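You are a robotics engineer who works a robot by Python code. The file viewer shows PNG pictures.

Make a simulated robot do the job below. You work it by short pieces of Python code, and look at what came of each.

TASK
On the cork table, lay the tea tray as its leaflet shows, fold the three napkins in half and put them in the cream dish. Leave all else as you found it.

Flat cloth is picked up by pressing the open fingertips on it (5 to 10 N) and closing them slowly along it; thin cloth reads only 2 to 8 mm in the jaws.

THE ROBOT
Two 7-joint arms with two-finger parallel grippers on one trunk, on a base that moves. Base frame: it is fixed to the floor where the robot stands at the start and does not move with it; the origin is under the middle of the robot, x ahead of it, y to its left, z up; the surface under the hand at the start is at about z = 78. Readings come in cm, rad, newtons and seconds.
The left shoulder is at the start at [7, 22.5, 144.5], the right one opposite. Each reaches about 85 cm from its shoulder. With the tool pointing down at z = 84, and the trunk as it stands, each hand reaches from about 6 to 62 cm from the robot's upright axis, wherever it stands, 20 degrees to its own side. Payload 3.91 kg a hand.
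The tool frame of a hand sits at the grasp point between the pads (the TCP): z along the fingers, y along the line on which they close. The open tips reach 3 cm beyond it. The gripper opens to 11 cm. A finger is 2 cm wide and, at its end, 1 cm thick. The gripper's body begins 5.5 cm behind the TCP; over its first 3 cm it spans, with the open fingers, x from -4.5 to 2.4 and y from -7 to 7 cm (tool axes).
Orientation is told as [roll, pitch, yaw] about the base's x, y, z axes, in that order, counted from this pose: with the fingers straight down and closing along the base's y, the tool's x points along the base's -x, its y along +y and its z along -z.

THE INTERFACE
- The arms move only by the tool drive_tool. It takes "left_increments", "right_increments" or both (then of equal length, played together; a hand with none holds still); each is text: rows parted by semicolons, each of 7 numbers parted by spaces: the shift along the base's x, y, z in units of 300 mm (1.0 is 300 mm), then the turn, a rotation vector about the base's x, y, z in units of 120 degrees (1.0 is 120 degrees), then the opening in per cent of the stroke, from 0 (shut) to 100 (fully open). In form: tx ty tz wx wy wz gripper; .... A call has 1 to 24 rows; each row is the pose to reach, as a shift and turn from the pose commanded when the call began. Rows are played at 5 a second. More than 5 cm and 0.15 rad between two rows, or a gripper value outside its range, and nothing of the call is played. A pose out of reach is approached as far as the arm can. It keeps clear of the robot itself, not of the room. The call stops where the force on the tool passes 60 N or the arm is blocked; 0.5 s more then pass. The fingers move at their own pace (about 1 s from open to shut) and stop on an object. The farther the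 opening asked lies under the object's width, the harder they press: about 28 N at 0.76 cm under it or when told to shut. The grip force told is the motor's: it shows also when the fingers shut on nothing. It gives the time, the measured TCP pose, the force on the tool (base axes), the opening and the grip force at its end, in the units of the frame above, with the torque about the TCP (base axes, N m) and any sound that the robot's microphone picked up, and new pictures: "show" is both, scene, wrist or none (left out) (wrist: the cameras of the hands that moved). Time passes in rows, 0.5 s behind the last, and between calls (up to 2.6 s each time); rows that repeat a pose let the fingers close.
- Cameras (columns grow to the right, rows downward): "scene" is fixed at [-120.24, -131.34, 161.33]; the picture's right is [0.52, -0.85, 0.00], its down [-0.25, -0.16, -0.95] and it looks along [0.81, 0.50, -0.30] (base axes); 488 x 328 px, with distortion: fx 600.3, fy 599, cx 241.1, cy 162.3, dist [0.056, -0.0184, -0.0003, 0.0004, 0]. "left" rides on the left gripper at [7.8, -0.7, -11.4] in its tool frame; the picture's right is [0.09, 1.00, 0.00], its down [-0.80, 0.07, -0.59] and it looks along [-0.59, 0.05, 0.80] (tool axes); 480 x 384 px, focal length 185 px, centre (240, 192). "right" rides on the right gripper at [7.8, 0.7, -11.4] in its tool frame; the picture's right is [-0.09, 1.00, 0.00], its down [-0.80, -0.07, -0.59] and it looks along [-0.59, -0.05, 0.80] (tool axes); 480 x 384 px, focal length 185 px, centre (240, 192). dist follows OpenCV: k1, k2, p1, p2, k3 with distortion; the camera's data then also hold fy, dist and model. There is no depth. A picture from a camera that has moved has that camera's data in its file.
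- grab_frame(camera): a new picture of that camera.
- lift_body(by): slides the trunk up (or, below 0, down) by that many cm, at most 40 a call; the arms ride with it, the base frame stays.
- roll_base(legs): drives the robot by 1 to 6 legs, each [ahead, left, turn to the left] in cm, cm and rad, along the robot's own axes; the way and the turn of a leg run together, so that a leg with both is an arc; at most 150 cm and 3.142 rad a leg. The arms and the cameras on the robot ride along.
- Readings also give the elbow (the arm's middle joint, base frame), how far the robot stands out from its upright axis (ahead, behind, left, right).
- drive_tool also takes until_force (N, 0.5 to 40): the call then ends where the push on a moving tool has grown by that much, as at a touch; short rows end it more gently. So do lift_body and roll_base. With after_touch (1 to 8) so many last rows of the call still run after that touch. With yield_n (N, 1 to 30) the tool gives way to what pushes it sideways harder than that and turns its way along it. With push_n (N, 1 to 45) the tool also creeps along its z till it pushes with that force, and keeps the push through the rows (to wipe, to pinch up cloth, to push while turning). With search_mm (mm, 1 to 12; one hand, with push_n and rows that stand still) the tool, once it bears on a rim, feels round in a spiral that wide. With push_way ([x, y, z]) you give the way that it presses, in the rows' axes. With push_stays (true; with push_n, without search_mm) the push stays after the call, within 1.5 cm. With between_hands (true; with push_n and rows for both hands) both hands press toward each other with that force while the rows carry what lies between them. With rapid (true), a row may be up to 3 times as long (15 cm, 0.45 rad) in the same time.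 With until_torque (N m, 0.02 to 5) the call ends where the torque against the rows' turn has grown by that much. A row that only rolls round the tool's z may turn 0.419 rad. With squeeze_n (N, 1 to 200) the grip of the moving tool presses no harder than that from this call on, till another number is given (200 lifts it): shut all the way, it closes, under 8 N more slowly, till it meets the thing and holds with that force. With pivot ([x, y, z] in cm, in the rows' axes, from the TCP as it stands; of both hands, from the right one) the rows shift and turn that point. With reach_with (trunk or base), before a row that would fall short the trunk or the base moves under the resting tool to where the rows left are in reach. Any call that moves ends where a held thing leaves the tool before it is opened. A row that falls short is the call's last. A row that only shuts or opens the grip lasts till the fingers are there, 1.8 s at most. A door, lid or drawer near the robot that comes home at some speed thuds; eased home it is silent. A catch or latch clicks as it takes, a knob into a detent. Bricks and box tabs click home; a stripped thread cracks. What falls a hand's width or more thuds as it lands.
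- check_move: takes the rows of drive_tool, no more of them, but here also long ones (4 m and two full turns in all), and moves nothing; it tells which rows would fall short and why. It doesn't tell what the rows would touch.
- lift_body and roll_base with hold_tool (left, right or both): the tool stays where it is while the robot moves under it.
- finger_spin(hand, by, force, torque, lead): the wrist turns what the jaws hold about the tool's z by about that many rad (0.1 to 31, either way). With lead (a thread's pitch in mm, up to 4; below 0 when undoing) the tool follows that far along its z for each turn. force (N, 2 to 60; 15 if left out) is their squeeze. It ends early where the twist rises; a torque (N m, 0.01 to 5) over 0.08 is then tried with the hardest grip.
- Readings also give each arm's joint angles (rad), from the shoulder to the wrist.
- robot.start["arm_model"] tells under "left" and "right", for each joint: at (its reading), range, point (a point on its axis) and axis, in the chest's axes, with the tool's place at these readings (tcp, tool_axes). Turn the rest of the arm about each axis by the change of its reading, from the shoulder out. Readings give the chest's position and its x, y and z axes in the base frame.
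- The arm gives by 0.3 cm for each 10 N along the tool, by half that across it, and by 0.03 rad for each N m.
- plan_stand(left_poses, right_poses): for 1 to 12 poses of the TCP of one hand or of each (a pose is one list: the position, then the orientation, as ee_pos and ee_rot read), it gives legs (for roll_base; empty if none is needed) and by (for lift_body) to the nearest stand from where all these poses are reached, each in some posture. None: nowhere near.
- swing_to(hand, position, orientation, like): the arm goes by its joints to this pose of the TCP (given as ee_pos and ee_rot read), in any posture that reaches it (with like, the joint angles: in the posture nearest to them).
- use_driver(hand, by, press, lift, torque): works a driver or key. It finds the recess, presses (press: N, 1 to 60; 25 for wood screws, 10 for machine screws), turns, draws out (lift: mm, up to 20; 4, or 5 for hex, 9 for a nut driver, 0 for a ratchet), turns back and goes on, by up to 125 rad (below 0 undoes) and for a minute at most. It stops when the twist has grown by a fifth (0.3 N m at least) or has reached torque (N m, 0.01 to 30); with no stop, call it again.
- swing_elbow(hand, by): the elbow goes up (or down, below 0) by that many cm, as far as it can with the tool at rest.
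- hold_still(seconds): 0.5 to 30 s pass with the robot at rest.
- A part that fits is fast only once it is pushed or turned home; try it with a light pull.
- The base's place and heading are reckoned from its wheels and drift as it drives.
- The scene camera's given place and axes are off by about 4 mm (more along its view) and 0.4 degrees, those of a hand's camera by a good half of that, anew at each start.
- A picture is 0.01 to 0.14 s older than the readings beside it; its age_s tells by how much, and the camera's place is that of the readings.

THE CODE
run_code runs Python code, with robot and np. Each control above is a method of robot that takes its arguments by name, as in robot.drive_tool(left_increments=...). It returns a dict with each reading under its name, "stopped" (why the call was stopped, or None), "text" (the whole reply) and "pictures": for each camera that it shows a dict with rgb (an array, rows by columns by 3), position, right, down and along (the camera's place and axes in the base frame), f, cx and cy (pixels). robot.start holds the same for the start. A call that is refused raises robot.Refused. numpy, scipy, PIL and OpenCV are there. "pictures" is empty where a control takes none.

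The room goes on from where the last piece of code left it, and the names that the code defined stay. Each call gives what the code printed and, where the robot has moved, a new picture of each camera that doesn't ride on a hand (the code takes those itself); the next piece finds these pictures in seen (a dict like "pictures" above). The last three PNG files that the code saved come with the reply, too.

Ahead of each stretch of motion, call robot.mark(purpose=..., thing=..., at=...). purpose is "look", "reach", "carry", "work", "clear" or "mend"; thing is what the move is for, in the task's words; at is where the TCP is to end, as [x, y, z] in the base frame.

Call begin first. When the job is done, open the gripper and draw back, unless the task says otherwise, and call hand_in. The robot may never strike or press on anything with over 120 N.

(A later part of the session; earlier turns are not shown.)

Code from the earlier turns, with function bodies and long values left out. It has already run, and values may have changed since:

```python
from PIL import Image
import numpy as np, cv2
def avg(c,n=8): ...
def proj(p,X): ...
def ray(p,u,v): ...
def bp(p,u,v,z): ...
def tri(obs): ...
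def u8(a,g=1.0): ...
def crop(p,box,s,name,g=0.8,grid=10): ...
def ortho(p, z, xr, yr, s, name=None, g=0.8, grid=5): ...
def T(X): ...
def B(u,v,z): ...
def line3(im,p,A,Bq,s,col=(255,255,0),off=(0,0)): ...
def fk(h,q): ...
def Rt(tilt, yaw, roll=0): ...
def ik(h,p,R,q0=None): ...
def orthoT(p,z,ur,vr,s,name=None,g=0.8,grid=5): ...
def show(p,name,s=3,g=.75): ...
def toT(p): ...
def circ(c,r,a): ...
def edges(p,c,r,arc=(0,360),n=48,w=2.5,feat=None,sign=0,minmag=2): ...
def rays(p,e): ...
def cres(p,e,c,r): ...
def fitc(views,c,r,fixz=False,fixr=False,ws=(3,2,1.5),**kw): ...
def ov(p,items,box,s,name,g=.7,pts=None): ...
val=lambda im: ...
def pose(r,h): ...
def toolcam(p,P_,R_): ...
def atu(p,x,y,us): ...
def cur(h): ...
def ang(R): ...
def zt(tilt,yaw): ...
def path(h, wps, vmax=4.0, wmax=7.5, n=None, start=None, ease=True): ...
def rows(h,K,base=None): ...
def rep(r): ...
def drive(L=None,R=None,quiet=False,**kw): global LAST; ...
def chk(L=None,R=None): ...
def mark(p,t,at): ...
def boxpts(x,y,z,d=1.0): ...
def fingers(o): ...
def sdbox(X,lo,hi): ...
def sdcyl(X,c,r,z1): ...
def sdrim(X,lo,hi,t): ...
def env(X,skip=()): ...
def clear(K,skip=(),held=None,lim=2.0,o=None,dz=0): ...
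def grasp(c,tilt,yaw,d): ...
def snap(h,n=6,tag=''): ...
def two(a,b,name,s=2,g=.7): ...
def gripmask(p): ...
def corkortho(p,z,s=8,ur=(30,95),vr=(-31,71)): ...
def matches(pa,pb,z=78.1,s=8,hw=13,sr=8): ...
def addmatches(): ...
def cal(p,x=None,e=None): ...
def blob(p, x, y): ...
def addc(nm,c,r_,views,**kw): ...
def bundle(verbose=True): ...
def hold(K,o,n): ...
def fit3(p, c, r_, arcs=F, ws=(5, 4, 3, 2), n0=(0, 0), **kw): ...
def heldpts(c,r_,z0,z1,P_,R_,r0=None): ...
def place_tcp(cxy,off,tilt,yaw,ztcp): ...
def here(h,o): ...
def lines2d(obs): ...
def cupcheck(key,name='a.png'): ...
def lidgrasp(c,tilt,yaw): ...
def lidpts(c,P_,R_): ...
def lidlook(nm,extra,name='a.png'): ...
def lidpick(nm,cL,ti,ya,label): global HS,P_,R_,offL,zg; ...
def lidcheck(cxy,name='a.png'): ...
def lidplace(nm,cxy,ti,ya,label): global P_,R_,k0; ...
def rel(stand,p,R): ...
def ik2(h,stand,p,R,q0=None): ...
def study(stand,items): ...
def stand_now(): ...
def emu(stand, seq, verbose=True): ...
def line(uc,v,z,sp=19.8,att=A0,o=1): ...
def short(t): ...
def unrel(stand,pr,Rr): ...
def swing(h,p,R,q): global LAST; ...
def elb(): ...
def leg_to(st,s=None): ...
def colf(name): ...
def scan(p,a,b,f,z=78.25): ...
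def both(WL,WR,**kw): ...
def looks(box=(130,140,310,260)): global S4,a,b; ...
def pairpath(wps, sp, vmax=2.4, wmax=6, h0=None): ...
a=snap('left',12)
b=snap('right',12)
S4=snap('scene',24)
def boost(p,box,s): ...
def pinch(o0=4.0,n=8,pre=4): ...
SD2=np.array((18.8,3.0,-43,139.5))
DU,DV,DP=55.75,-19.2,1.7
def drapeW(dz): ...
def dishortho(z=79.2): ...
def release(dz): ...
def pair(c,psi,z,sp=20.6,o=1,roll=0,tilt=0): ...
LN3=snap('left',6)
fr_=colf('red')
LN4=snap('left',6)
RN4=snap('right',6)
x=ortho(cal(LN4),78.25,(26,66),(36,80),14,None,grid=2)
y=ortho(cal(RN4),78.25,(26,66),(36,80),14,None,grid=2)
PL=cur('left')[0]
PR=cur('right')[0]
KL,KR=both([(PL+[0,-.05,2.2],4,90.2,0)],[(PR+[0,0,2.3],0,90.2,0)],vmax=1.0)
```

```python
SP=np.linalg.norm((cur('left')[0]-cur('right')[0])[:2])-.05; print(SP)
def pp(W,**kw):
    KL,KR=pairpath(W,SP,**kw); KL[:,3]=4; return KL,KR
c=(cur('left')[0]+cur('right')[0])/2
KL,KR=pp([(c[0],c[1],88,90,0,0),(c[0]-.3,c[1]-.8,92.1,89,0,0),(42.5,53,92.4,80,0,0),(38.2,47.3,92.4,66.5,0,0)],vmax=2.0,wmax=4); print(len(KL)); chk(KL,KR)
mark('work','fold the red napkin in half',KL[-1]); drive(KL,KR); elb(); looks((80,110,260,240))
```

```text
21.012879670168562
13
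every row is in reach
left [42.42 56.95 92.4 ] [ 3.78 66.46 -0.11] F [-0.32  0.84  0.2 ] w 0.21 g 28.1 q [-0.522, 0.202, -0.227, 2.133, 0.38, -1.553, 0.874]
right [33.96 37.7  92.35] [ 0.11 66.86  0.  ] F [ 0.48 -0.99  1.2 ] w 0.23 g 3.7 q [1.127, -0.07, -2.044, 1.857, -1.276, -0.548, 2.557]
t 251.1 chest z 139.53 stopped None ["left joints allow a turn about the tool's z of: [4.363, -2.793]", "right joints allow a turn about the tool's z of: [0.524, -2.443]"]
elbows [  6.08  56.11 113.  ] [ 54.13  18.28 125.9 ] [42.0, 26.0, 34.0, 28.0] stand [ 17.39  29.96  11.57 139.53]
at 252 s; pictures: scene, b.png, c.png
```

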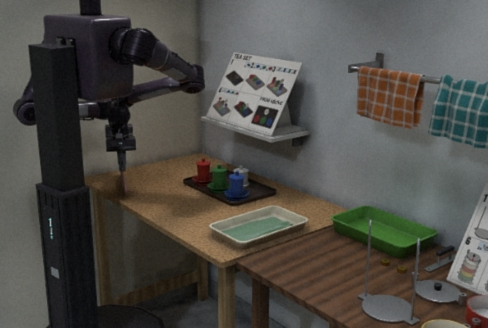

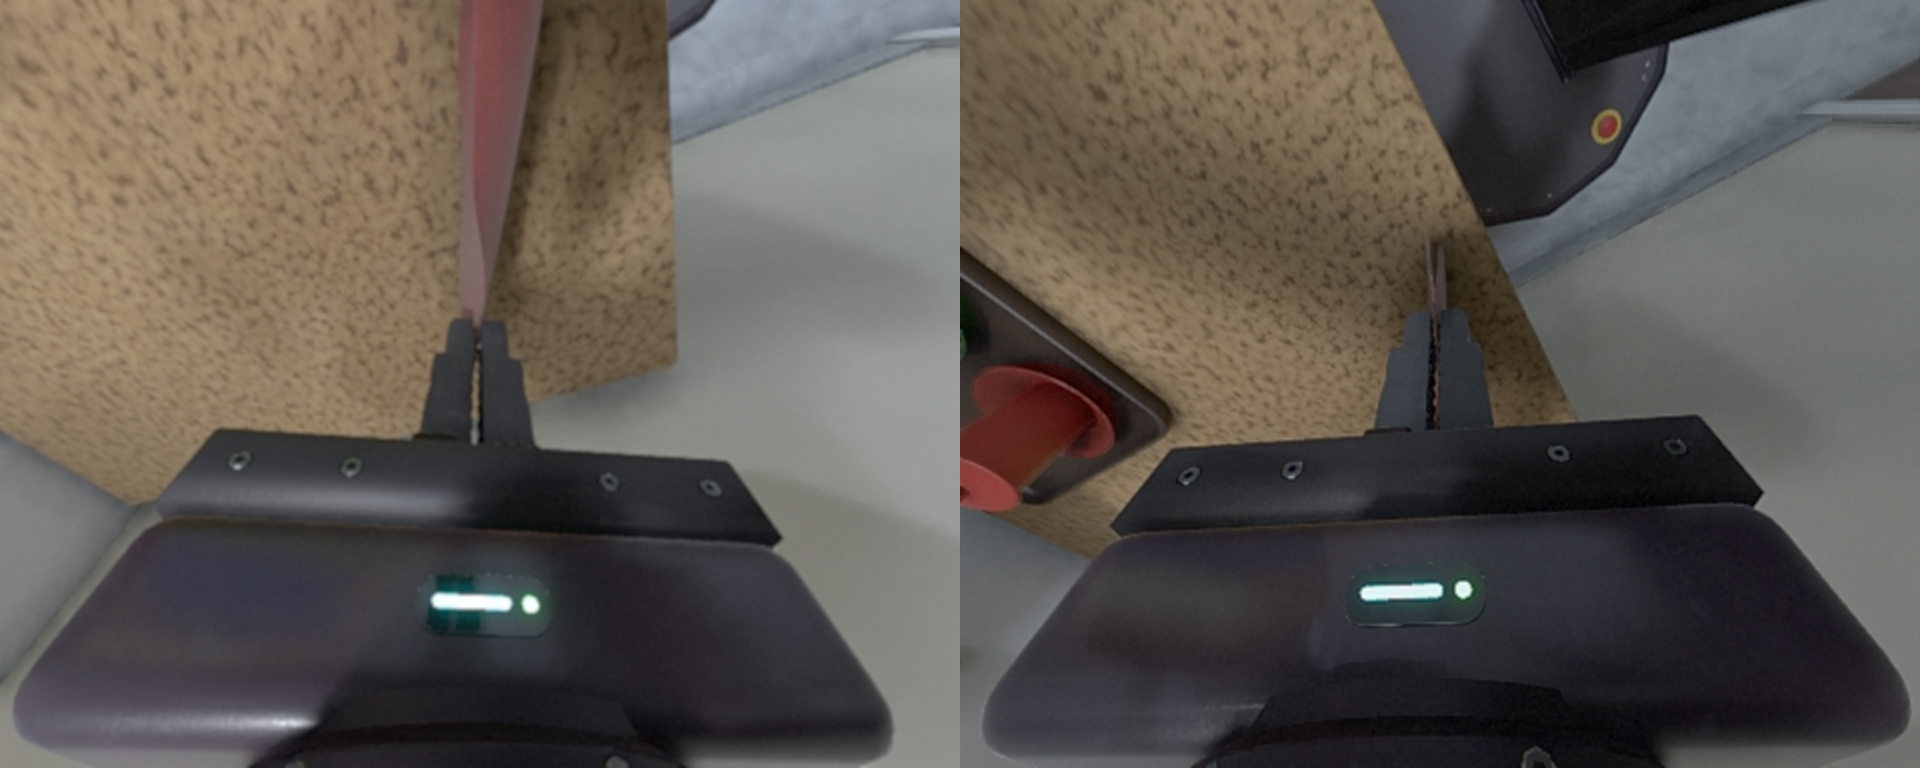

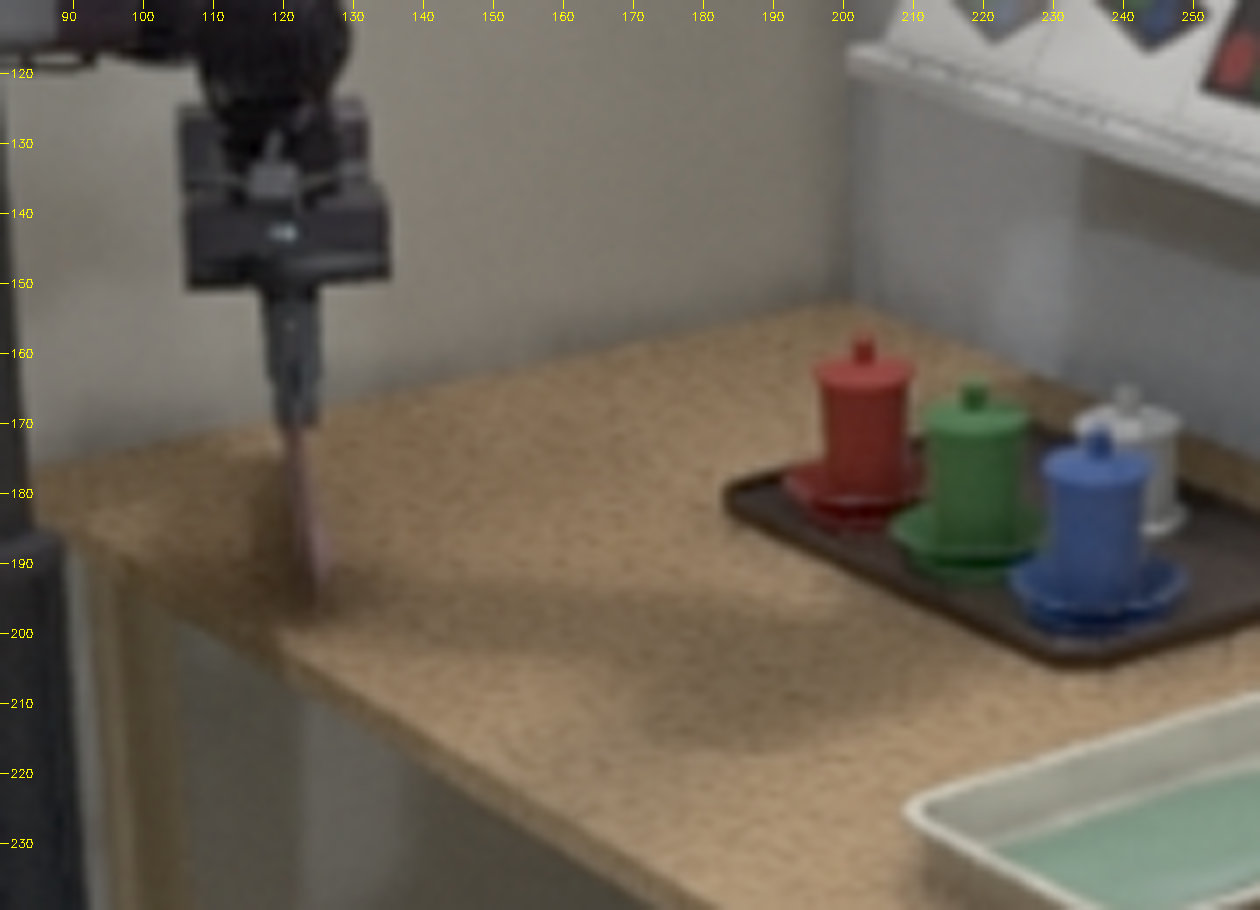

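```python
S=snap('scene',4); Image.fromarray(np.clip(S['rgb'],0,255).astype(np.uint8)).resize((1464,984),Image.LANCZOS).save('c.png')
```

```text
at 252 s; pictures: c.png
```

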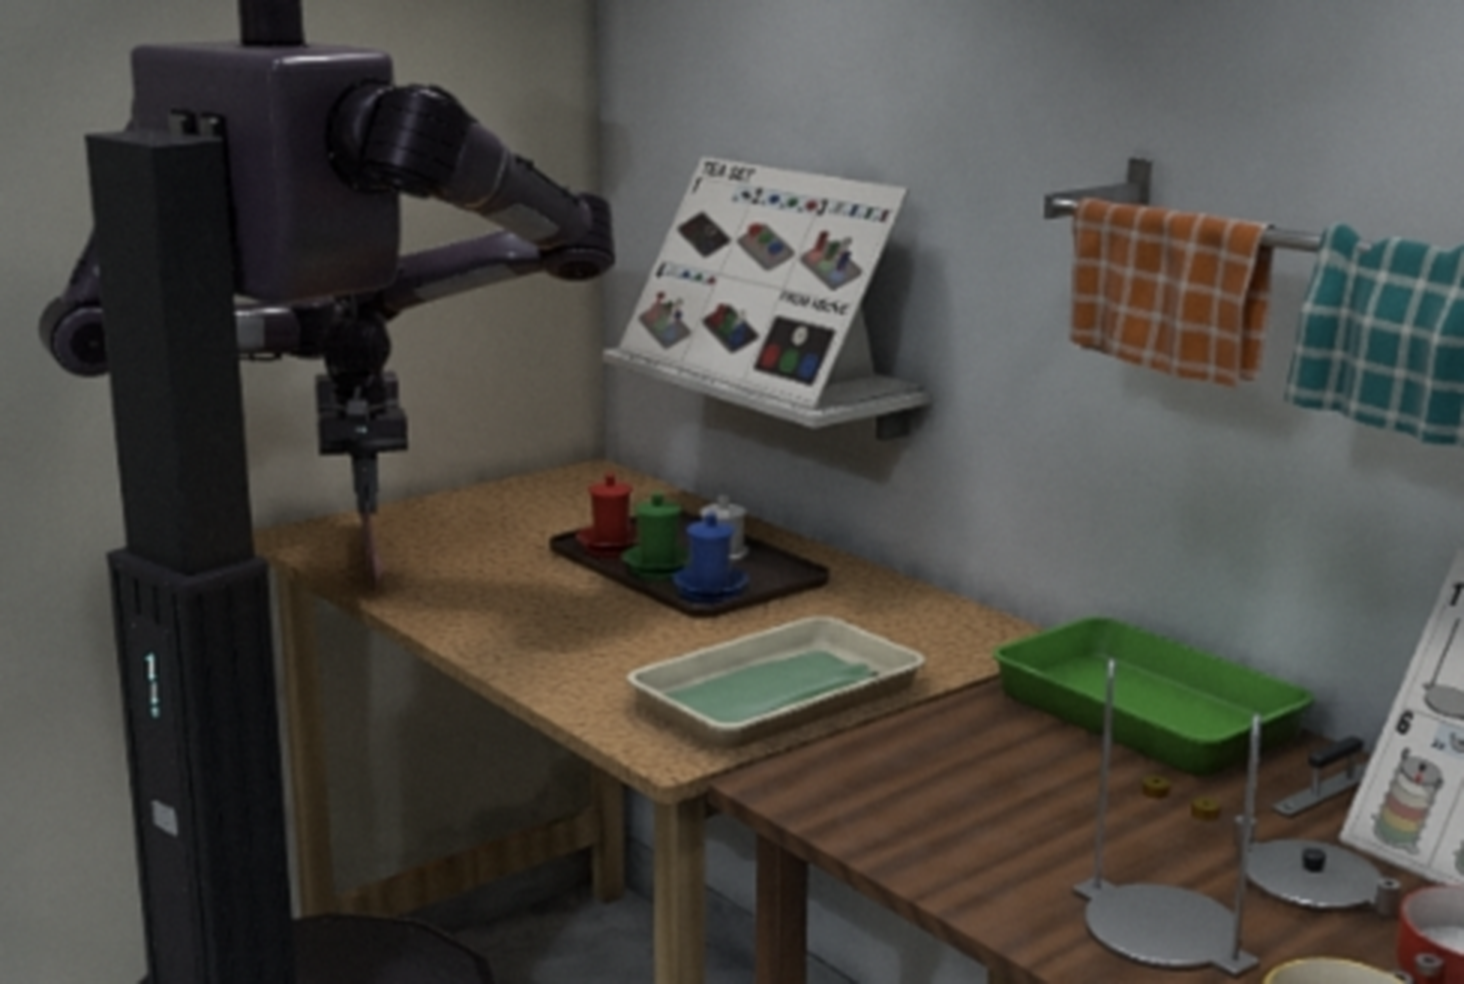

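```python
dz=0.9
W=[(44.5,-2.5,92.4,12,0,0),(47.5,-2.2,92.4,6,0,0),(51,-4,92.4,4,0,0),(54,-6.3,92.4,2,0,0)]+drapeW(dz)+[(DU+.1,DV-6.25,83.15+dz,DP,1.4,12),(DU+.1,DV-6.6,86+dz,DP,1.4,9),(DU,DV-5,91,DP,3,2),(51,-13,91,6,8,0),(46,-3,91,10,8,0)]
seq=[]
for w in W:
    s=list(pair(w[:2],w[3],w[2],SP,o=0,roll=w[5])); s[1]=(4,s[1][1],s[1][2]); seq.append(s)
emu(SD2,seq)
print(leg_to(SD2))
```

```text
[ 18.8   3.  -43.  139.5] every row is in reach
[8.991504068932521, -26.564091157689695, -0.9524447458228229]
at 252 s; pictures: scene
```

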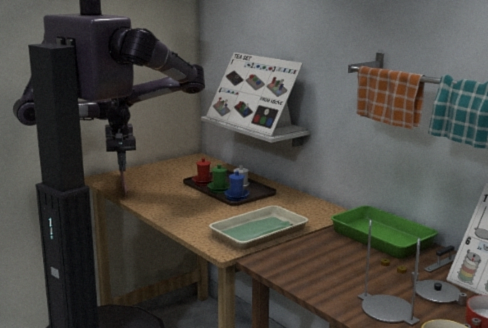

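```python
mark('carry','red napkin',(44.5,-2.5,92.4))
LAST=robot.roll_base(legs=[leg_to(SD2)]); rep(LAST); elb(); looks((150,110,340,260))
x=ortho(cal(a),81.8,(36,74),(-34,-6),20,None,grid=2); y=ortho(cal(b),81.8,(36,74),(-34,-6),20,None,grid=2)
Image.fromarray(np.hstack([x,y])).save('a.png')
```

```text
left [56.11 -0.37 92.44] [ 3.78 13.18  0.  ] F [-1.58 -0.06 -1.8 ] w 0.21 g 27.9 q [-0.52, 0.202, -0.227, 2.133, 0.38, -1.555, 0.876]
right [35.62 -5.09 92.38] [-0.   13.06  0.11] F [ 0.36  1.31 -0.5 ] w 0.23 g 3.6 q [1.126, -0.068, -2.04, 1.855, -1.278, -0.548, 2.562]
t 255.2 chest z 139.53 stopped None []
elbows [ 33.78  28.38 113.  ] [ 32.08 -32.82 125.9 ] [42.0, 26.0, 34.0, 28.0] stand [ 19.38   3.77 -41.83 139.53]
at 255 s; pictures: scene, b.png, c.png, a.png
```

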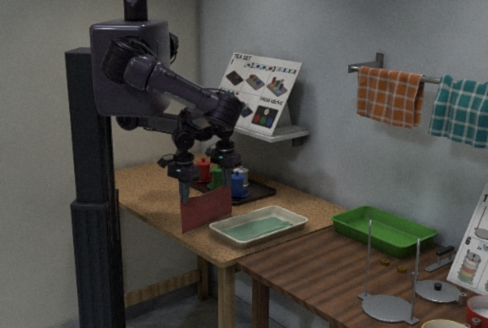

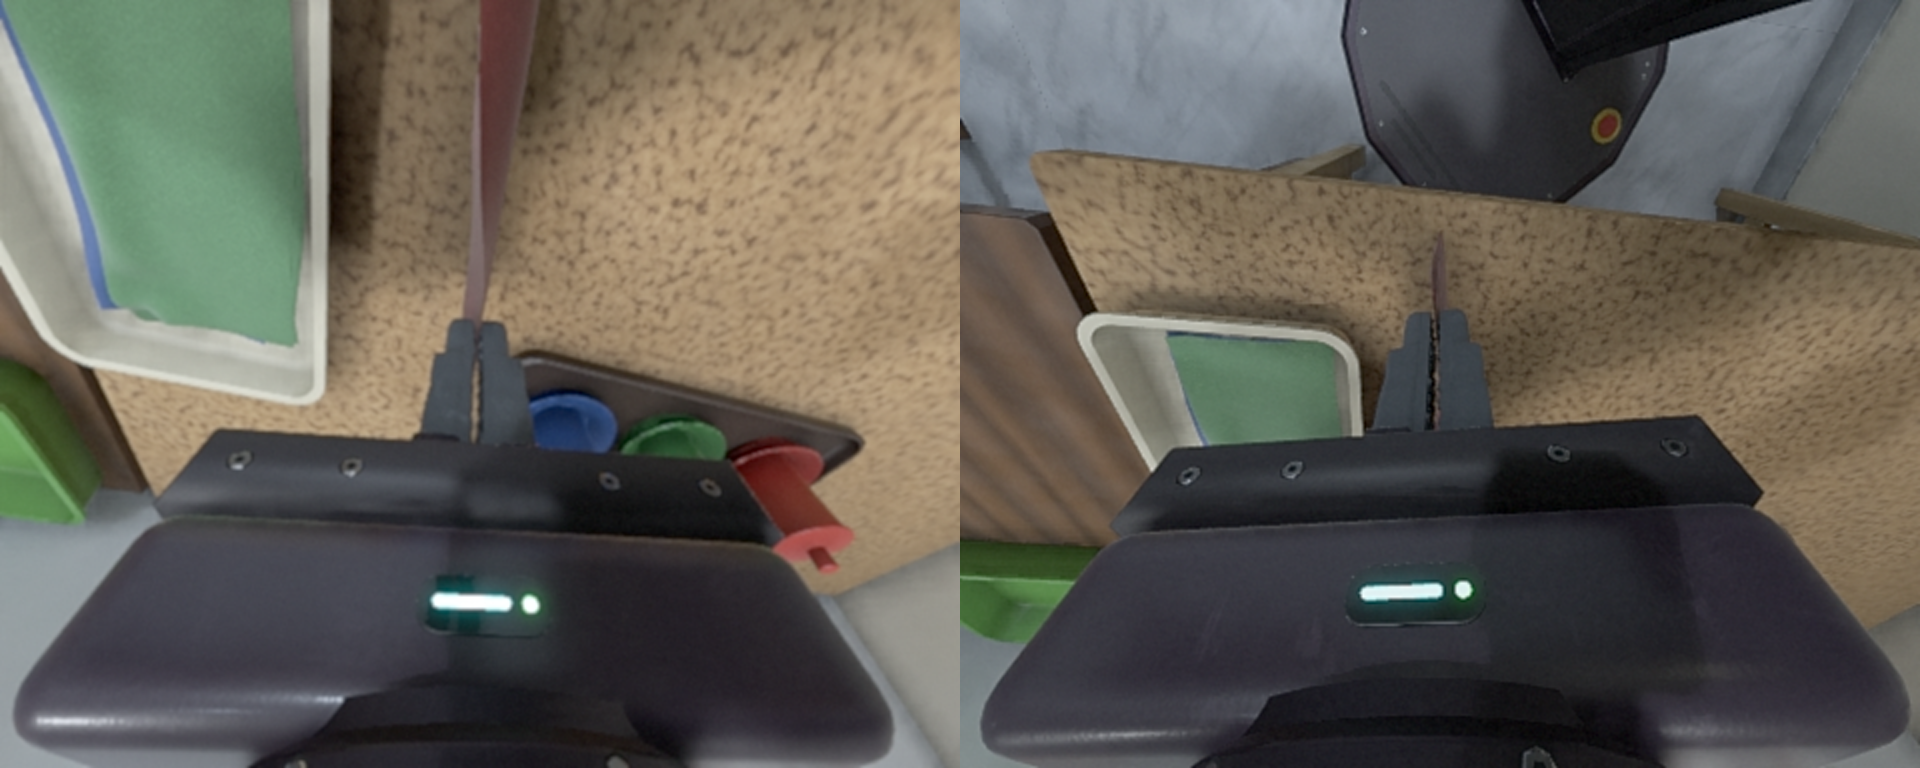

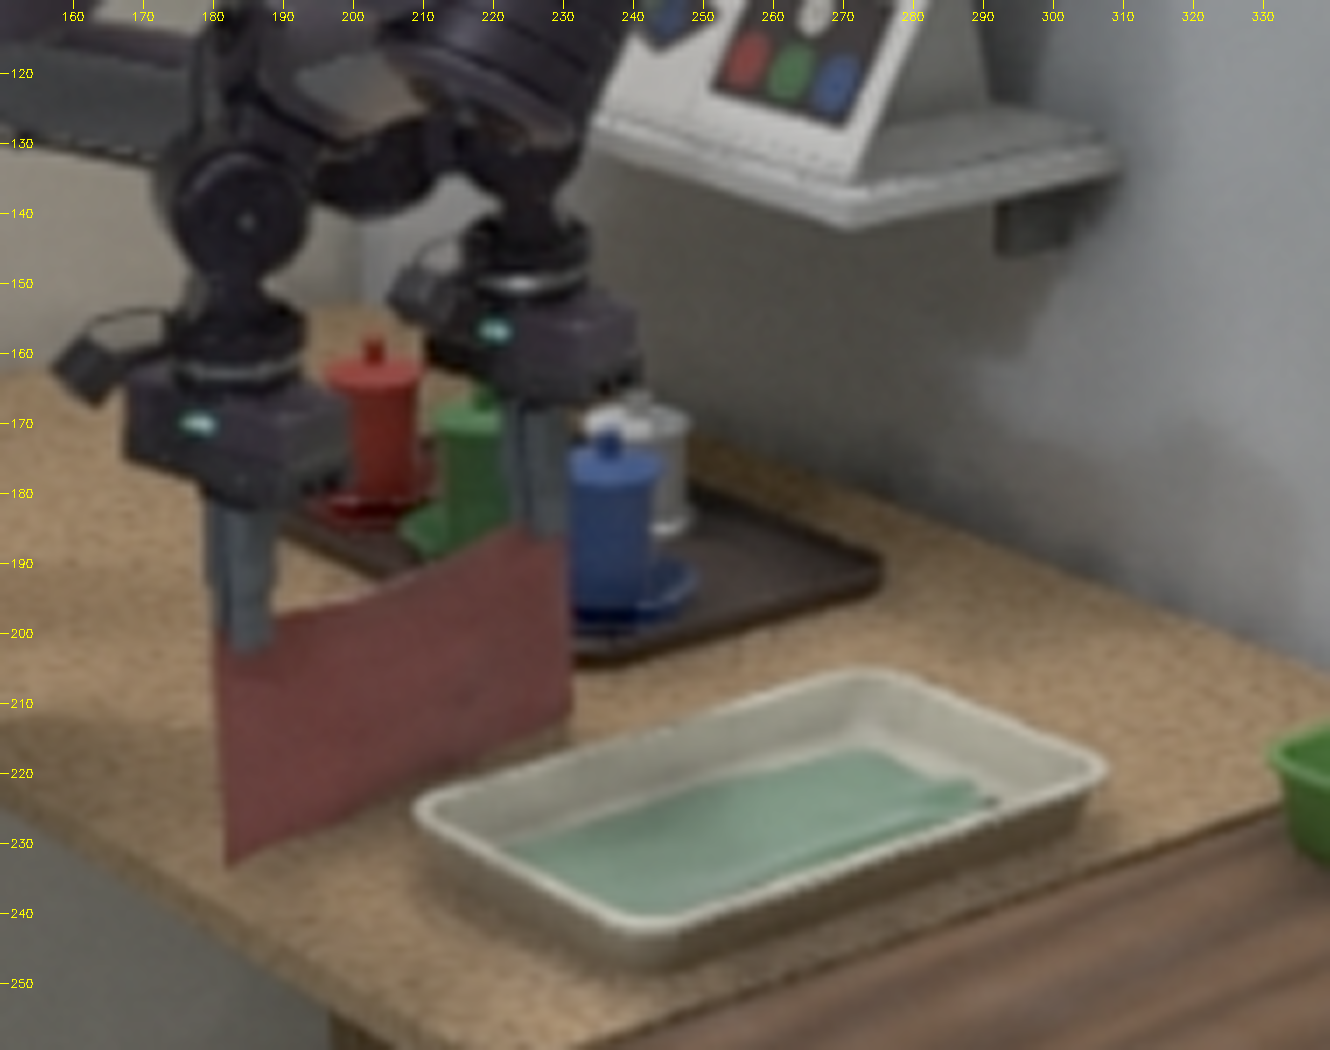

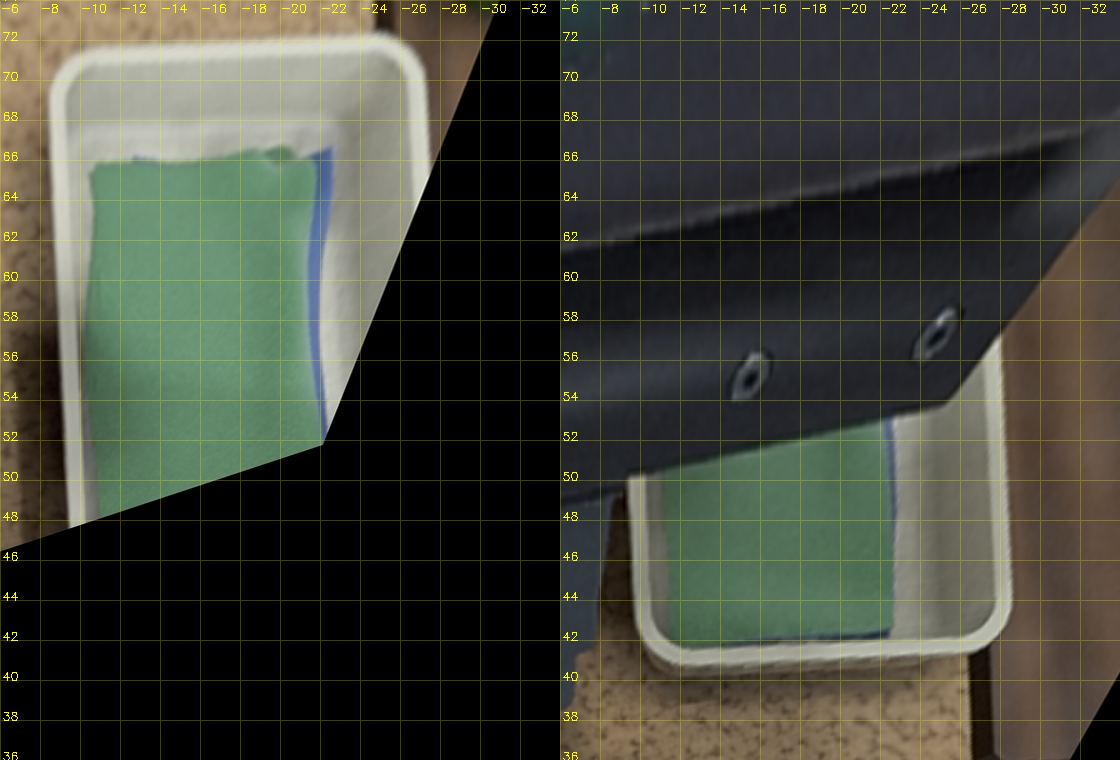

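```python
DU,DV,DP=56.75,-18.5,2.9
dz=0.9
W=[(48.5,-2.3,92.4,7.5,0,0),(55,-5.7,92.4,3.3,0,0)]+drapeW(dz)
KL,KR=pp(W,vmax=1.7); print(len(KL)); print(np.round(KL,1)); chk(KL,KR)
```

```text
20
[[ 56.9  -0.5  92.4   4.   11.1   0.    0. ]
 [ 58.6  -0.9  92.4   4.    7.9   0.    0. ]
 [ 60.3  -1.4  92.4   4.    6.2   0.    0. ]
 [ 61.9  -2.2  92.4   4.    5.1   0.    0. ]
 [ 63.4  -3.2  92.4   4.    4.2   0.    0. ]
 [ 64.8  -4.3  92.4   4.    3.6   0.    0. ]
 [ 65.9  -5.7  92.4   4.    3.2   0.    0. ]
 [ 66.7  -7.2  92.3   4.    3.    0.    0. ]
 [ 67.2  -8.8  92.2   4.    2.9   0.    0. ]
 [ 67.2 -10.5  91.8   4.    2.9   0.    0.3]
 [ 67.2 -12.1  91.3   4.    2.9   0.    1.5]
 [ 67.2 -13.6  90.5   4.    2.9   0.    2.9]
 [ 67.2 -15.1  89.7   4.    2.9   0.    4.3]
 [ 67.3 -16.4  88.6   4.    2.9   0.    6. ]
 [ 67.3 -17.7  87.5   4.    2.9   0.    7.7]
 [ 67.3 -18.9  86.3   4.    2.9   0.    9.3]
 [ 67.3 -20.1  85.1   4.    2.9   0.   10.7]
 [ 67.3 -21.3  84.    4.    2.9   0.   11.6]
 [ 67.3 -22.1  83.4   4.    2.9   0.   11.9]
 [ 67.3 -22.5  83.1   4.    2.9   0.   12. ]]
every row is in reach
at 255 s; pictures: scene
```

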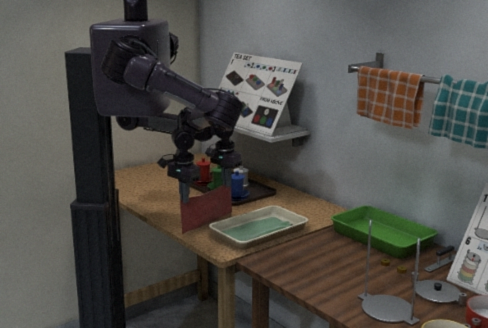

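```python
mark('carry','red napkin',(DU+.1,DV-4.5,82.2+dz))
drive(KL,KR); elb(); looks((170,140,340,260)); dishortho(79.6)
```

```text
left [ 67.38 -22.5   83.05] [ 4.13  2.75 11.69] F [-0.37  2.42 -1.5 ] w 0.21 g 28.0 q [0.466, -0.087, -0.41, 0.819, 0.274, -1.435, 0.913]
right [ 46.39 -23.48  83.08] [ 0.11  2.98 11.69] F [ 1.6  -0.57  0.6 ] w 0.23 g 4.0 q [1.119, 0.237, -2.005, 1.299, -0.876, -0.094, 1.845]
t 260.4 chest z 139.51 stopped None ["left joints allow a turn about the tool's z of: [5.411, -0.873]", "right joints allow a turn about the tool's z of: [3.142, -5.236]"]
elbows [ 48.65   2.98 113.7 ] [ 25.8  -39.45 125.8 ] [60.0, 26.0, 28.0, 36.0] stand [ 19.38   3.76 -41.83 139.51]
at 260 s; pictures: scene, b.png, c.png, a.png
```

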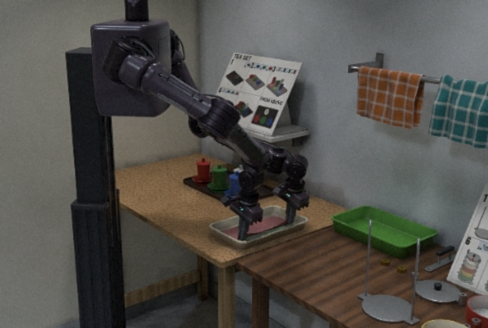

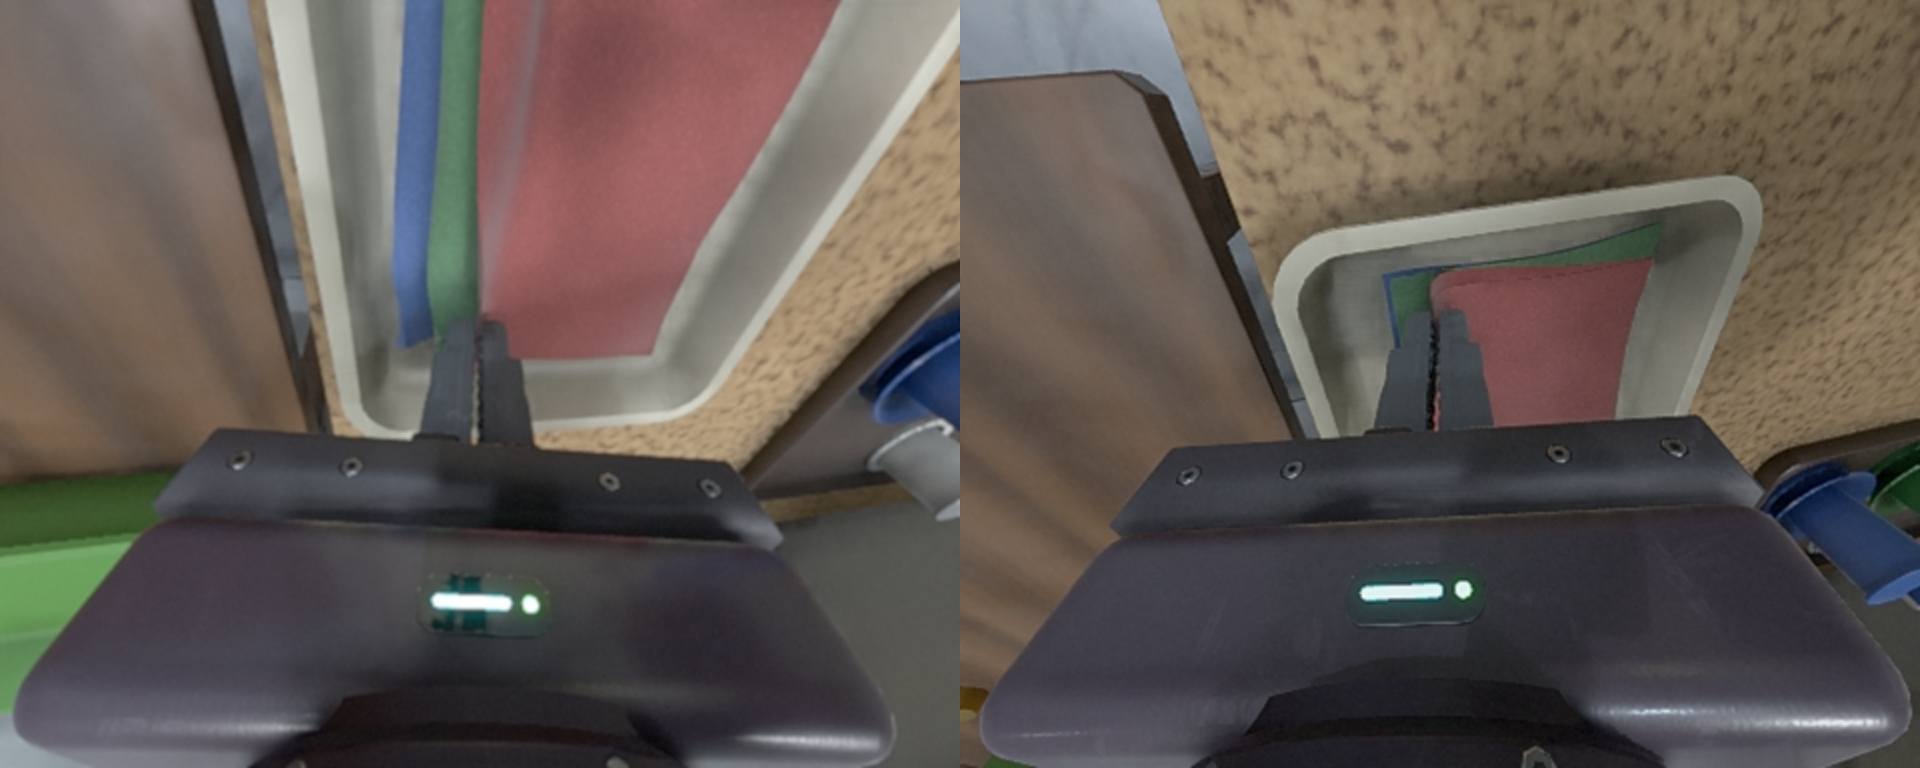

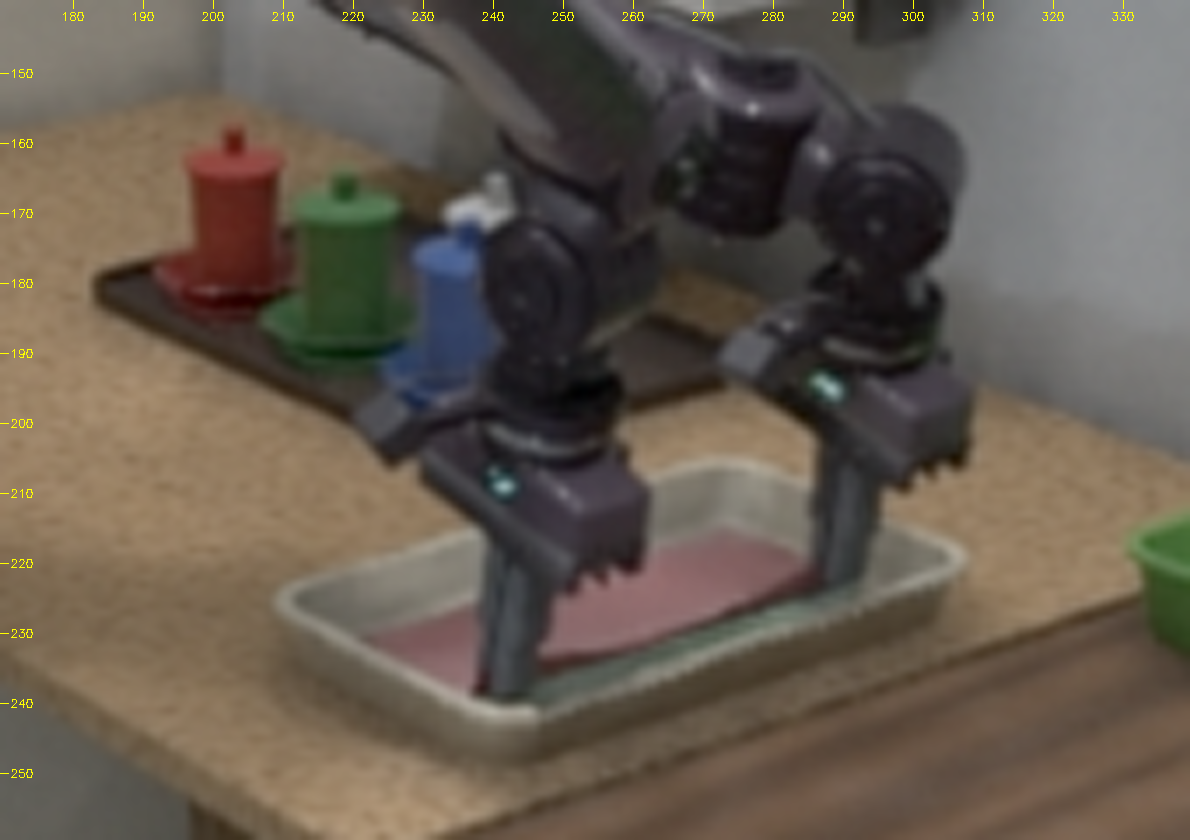

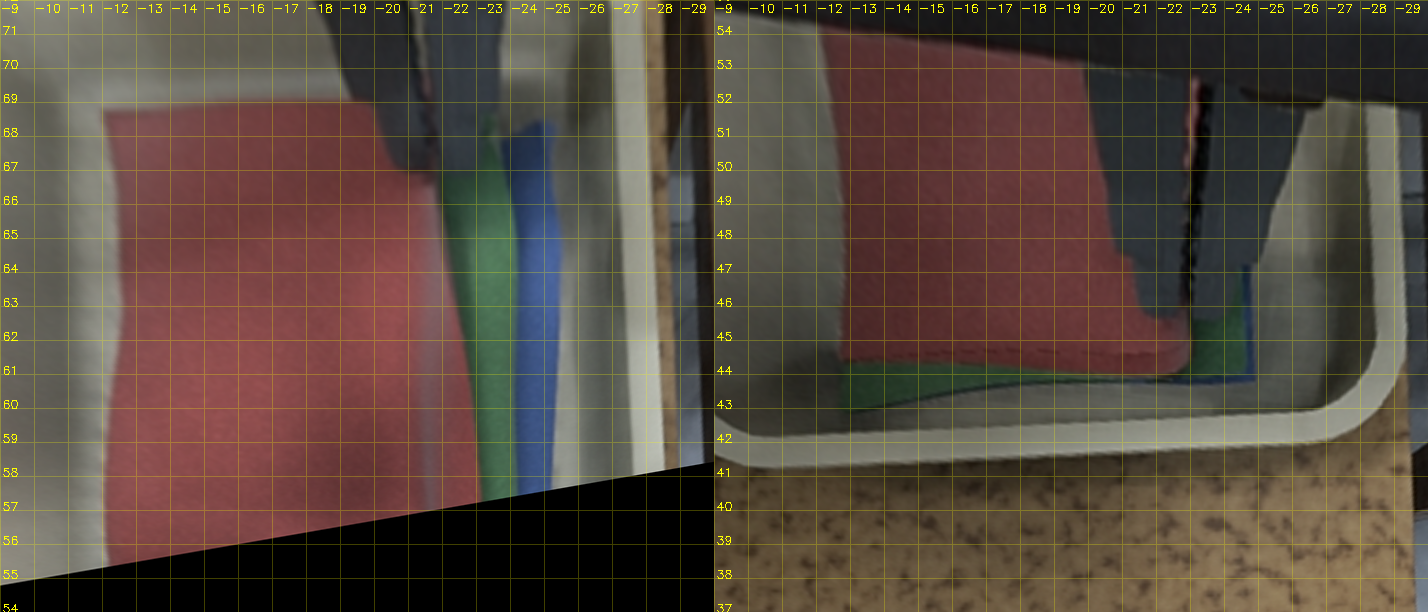

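```python
KL,KR=release(dz)
KL[1:,3]=np.linspace(4,0,len(KL))[1:]
print(np.round(KL,1)); chk(KL,KR)
mark('clear','red napkin',(DU,DV-5,91))
drive(KL,KR); elb(); looks((170,140,340,260)); dishortho(79.6)
```

```text
every row is in reach
[[ 67.4 -22.5  83.    4.1   2.7   1.4  11.7]
 [ 67.4 -23.1  83.2   3.6   2.7   1.4  11.9]
 [ 67.3 -24.1  83.8   3.1   2.9   1.4  12. ]
 [ 67.3 -24.4  85.1   2.7   2.9   1.4  11.2]
 [ 67.3 -24.6  86.4   2.2   2.9   1.4   9.7]
 [ 67.3 -24.5  87.7   1.8   2.9   1.5   7.9]
 [ 67.3 -24.1  88.9   1.3   2.9   1.9   5.9]
 [ 67.3 -23.6  90.1   0.9   2.9   2.4   3.9]
 [ 67.3 -23.1  90.7   0.4   2.9   2.8   2.6]
 [ 67.2 -23.   91.    0.    2.9   3.    2. ]]
every row is in reach
left [ 67.24 -22.91  91.02] [-0.11  2.98  2.41] F [-0.15  0.69 -2.2 ] w 3.09 g 0.1 q [0.326, -0.065, -0.288, 1.25, 0.267, -1.616, 0.805]
right [ 46.27 -24.07  91.01] [-0.23  2.75  2.12] F [ 1.23 -0.71  0.2 ] w 2.86 g 0.0 q [1.276, 0.271, -1.958, 1.573, -1.086, -0.255, 2.079]
t 263.8 chest z 139.5 stopped None ["left joints allow a turn about the tool's z of: [5.76, -1.745]", "right joints allow a turn about the tool's z of: [1.047, -5.411]"]
elbows [ 46.55   6.04 111.8 ] [ 26.38 -41.26 130.3 ] [59.0, 26.0, 28.0, 36.0] stand [ 19.38   3.76 -41.83 139.5 ]
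at 264 s; pictures: scene, b.png, c.png, a.png
```

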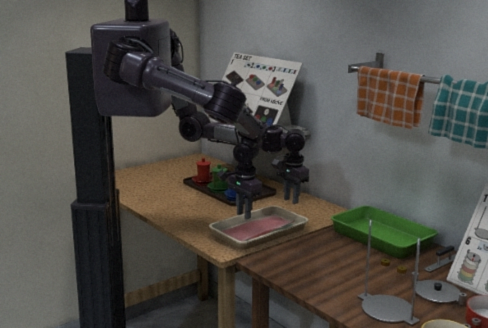

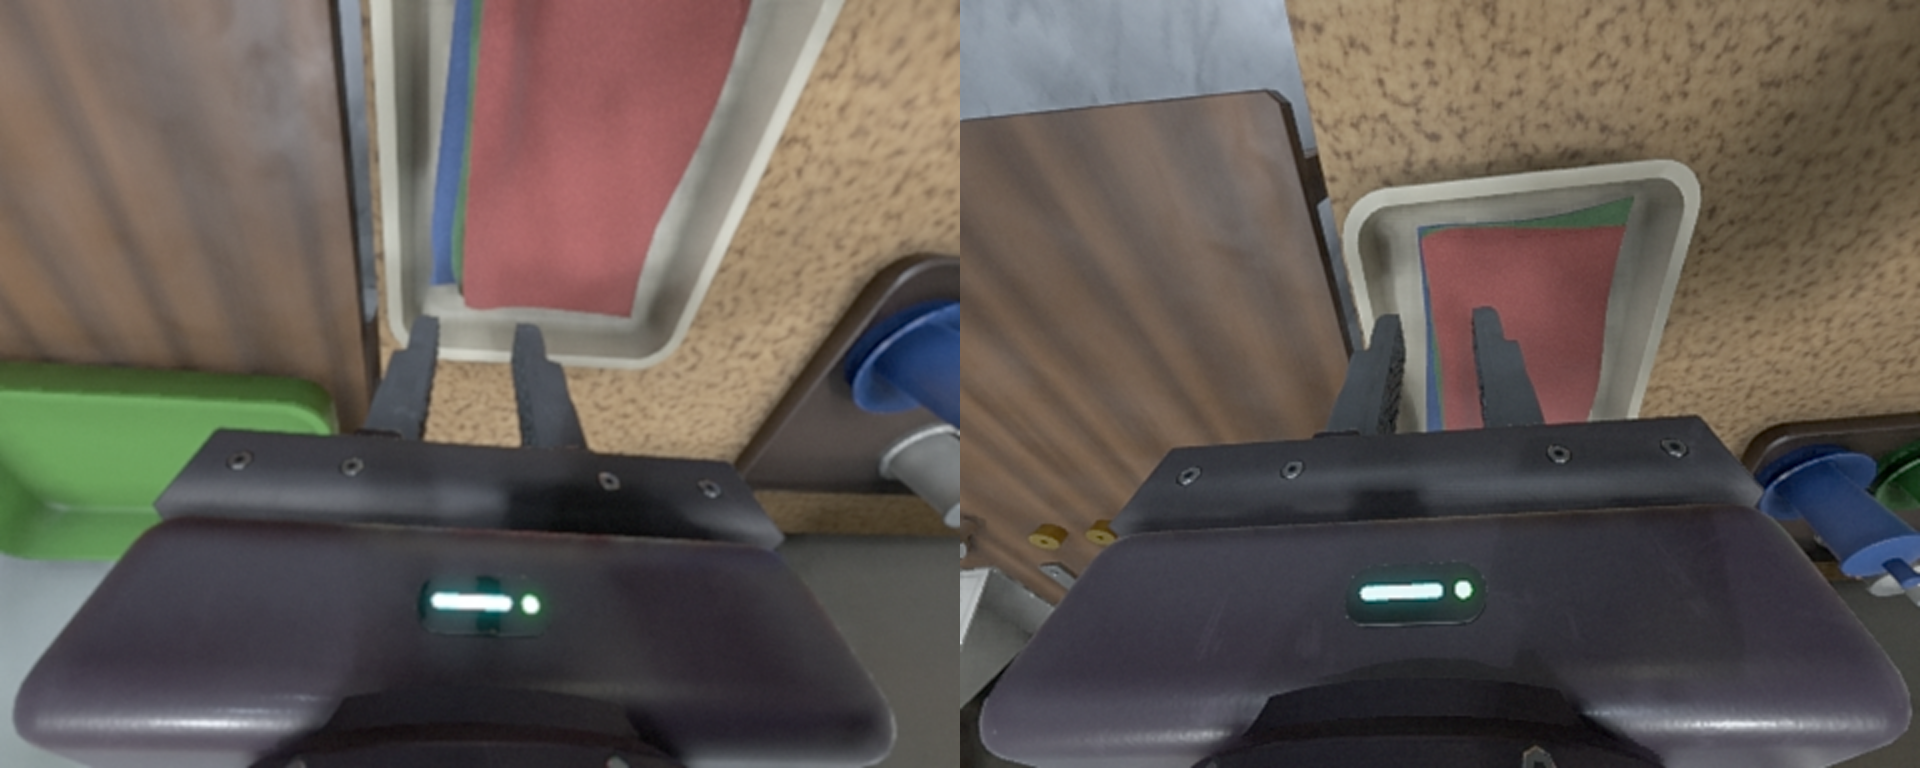

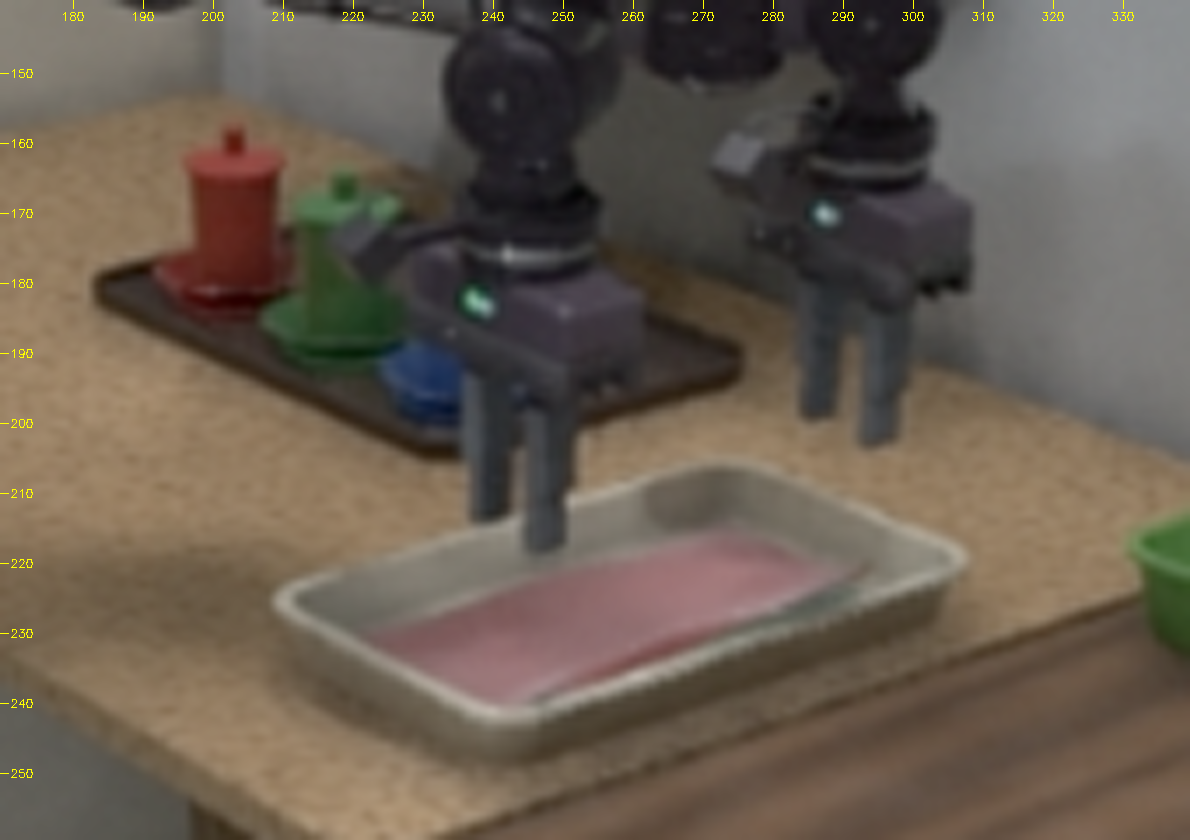

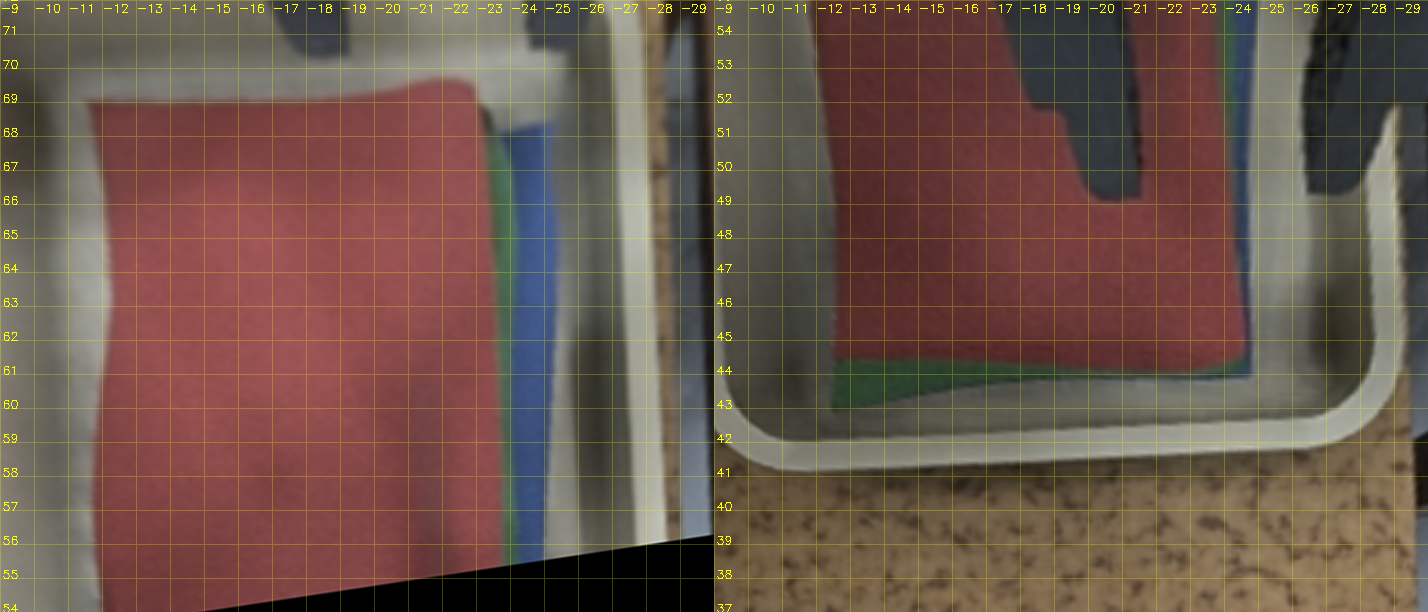

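```python
KL,KR=pairpath([(52,-17.5,95,6,7,0),(44,-7,97,12,11,0)],SP,vmax=3.2)
n=len(KL); KL[:,3]=np.linspace(0,10,n+1)[1:]; KR[:,3]=np.linspace(0,6,n+1)[1:]
print(np.round(KL,1)); print(np.round(KR,1)); chk(KL,KR)
```

```text
[[ 66.5 -22.   91.8   1.1   3.5   3.7   1.7]
 [ 65.  -19.9  93.3   2.2   4.4   5.1   0.7]
 [ 63.2 -17.5  94.6   3.3   5.5   6.5   0.1]
 [ 61.4 -15.   95.4   4.4   6.7   7.6   0. ]
 [ 59.6 -12.4  96.1   5.6   8.    8.7   0. ]
 [ 57.7  -9.7  96.6   6.7   9.3   9.6   0. ]
 [ 55.9  -7.1  96.9   7.8  10.7  10.4   0. ]
 [ 54.7  -5.5  97.    8.9  11.6  10.8   0. ]
 [ 54.3  -4.8  97.   10.   12.   11.    0. ]]
[[ 45.6 -23.3  91.8   0.7   3.5   3.7   1.7]
 [ 44.  -21.5  93.3   1.3   4.4   5.1   0.7]
 [ 42.3 -19.5  94.6   2.    5.5   6.5   0.1]
 [ 40.5 -17.4  95.4   2.7   6.7   7.6   0. ]
 [ 38.8 -15.3  96.1   3.3   8.    8.7   0. ]
 [ 37.  -13.1  96.6   4.    9.3   9.6   0. ]
 [ 35.2 -11.   96.9   4.7  10.7  10.4   0. ]
 [ 34.2  -9.7  97.    5.3  11.6  10.8   0. ]
 [ 33.7  -9.2  97.    6.   12.   11.    0. ]]
every row is in reach
at 264 s; pictures: scene
```

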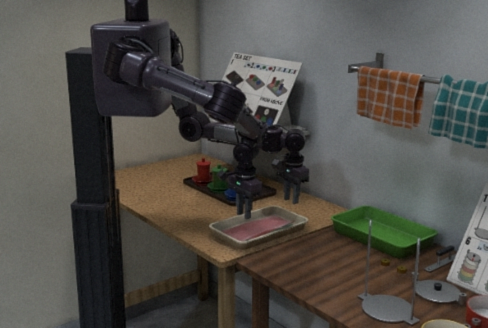

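```python
mark('clear','cream dish',(44,-7,97))
drive(KL,KR); elb(); looks((160,130,340,260))
Image.fromarray(np.clip(S4['rgb'],0,255).astype(np.uint8)).resize((1464,984),Image.LANCZOS).save('a.png')
```

```text
left [54.25 -4.84 97.06] [ 9.91 11.97  0.11] F [-0.13  0.06 -0.8 ] w 10.79 g 0.1 q [-0.265, 0.515, -0.62, 2.204, 0.468, -1.712, 1.225]
right [33.71 -9.22 96.98] [ 5.9  12.09  0.17] F [-0.29 -0.64  0.  ] w 10.87 g 0.1 q [1.234, 0.127, -2.012, 2.145, -1.281, -0.632, 2.625]
t 266.7 chest z 139.58 stopped None ["left joints allow a turn about the tool's z of: [1.047, -2.094]", "right joints allow a turn about the tool's z of: [0.349, -2.443]"]
elbows [ 44.82  29.42 113.4 ] [ 29.3  -38.24 128.9 ] [43.0, 26.0, 44.0, 32.0] stand [ 19.38   3.76 -41.83 139.58]
at 267 s; pictures: scene, b.png, c.png, a.png
```

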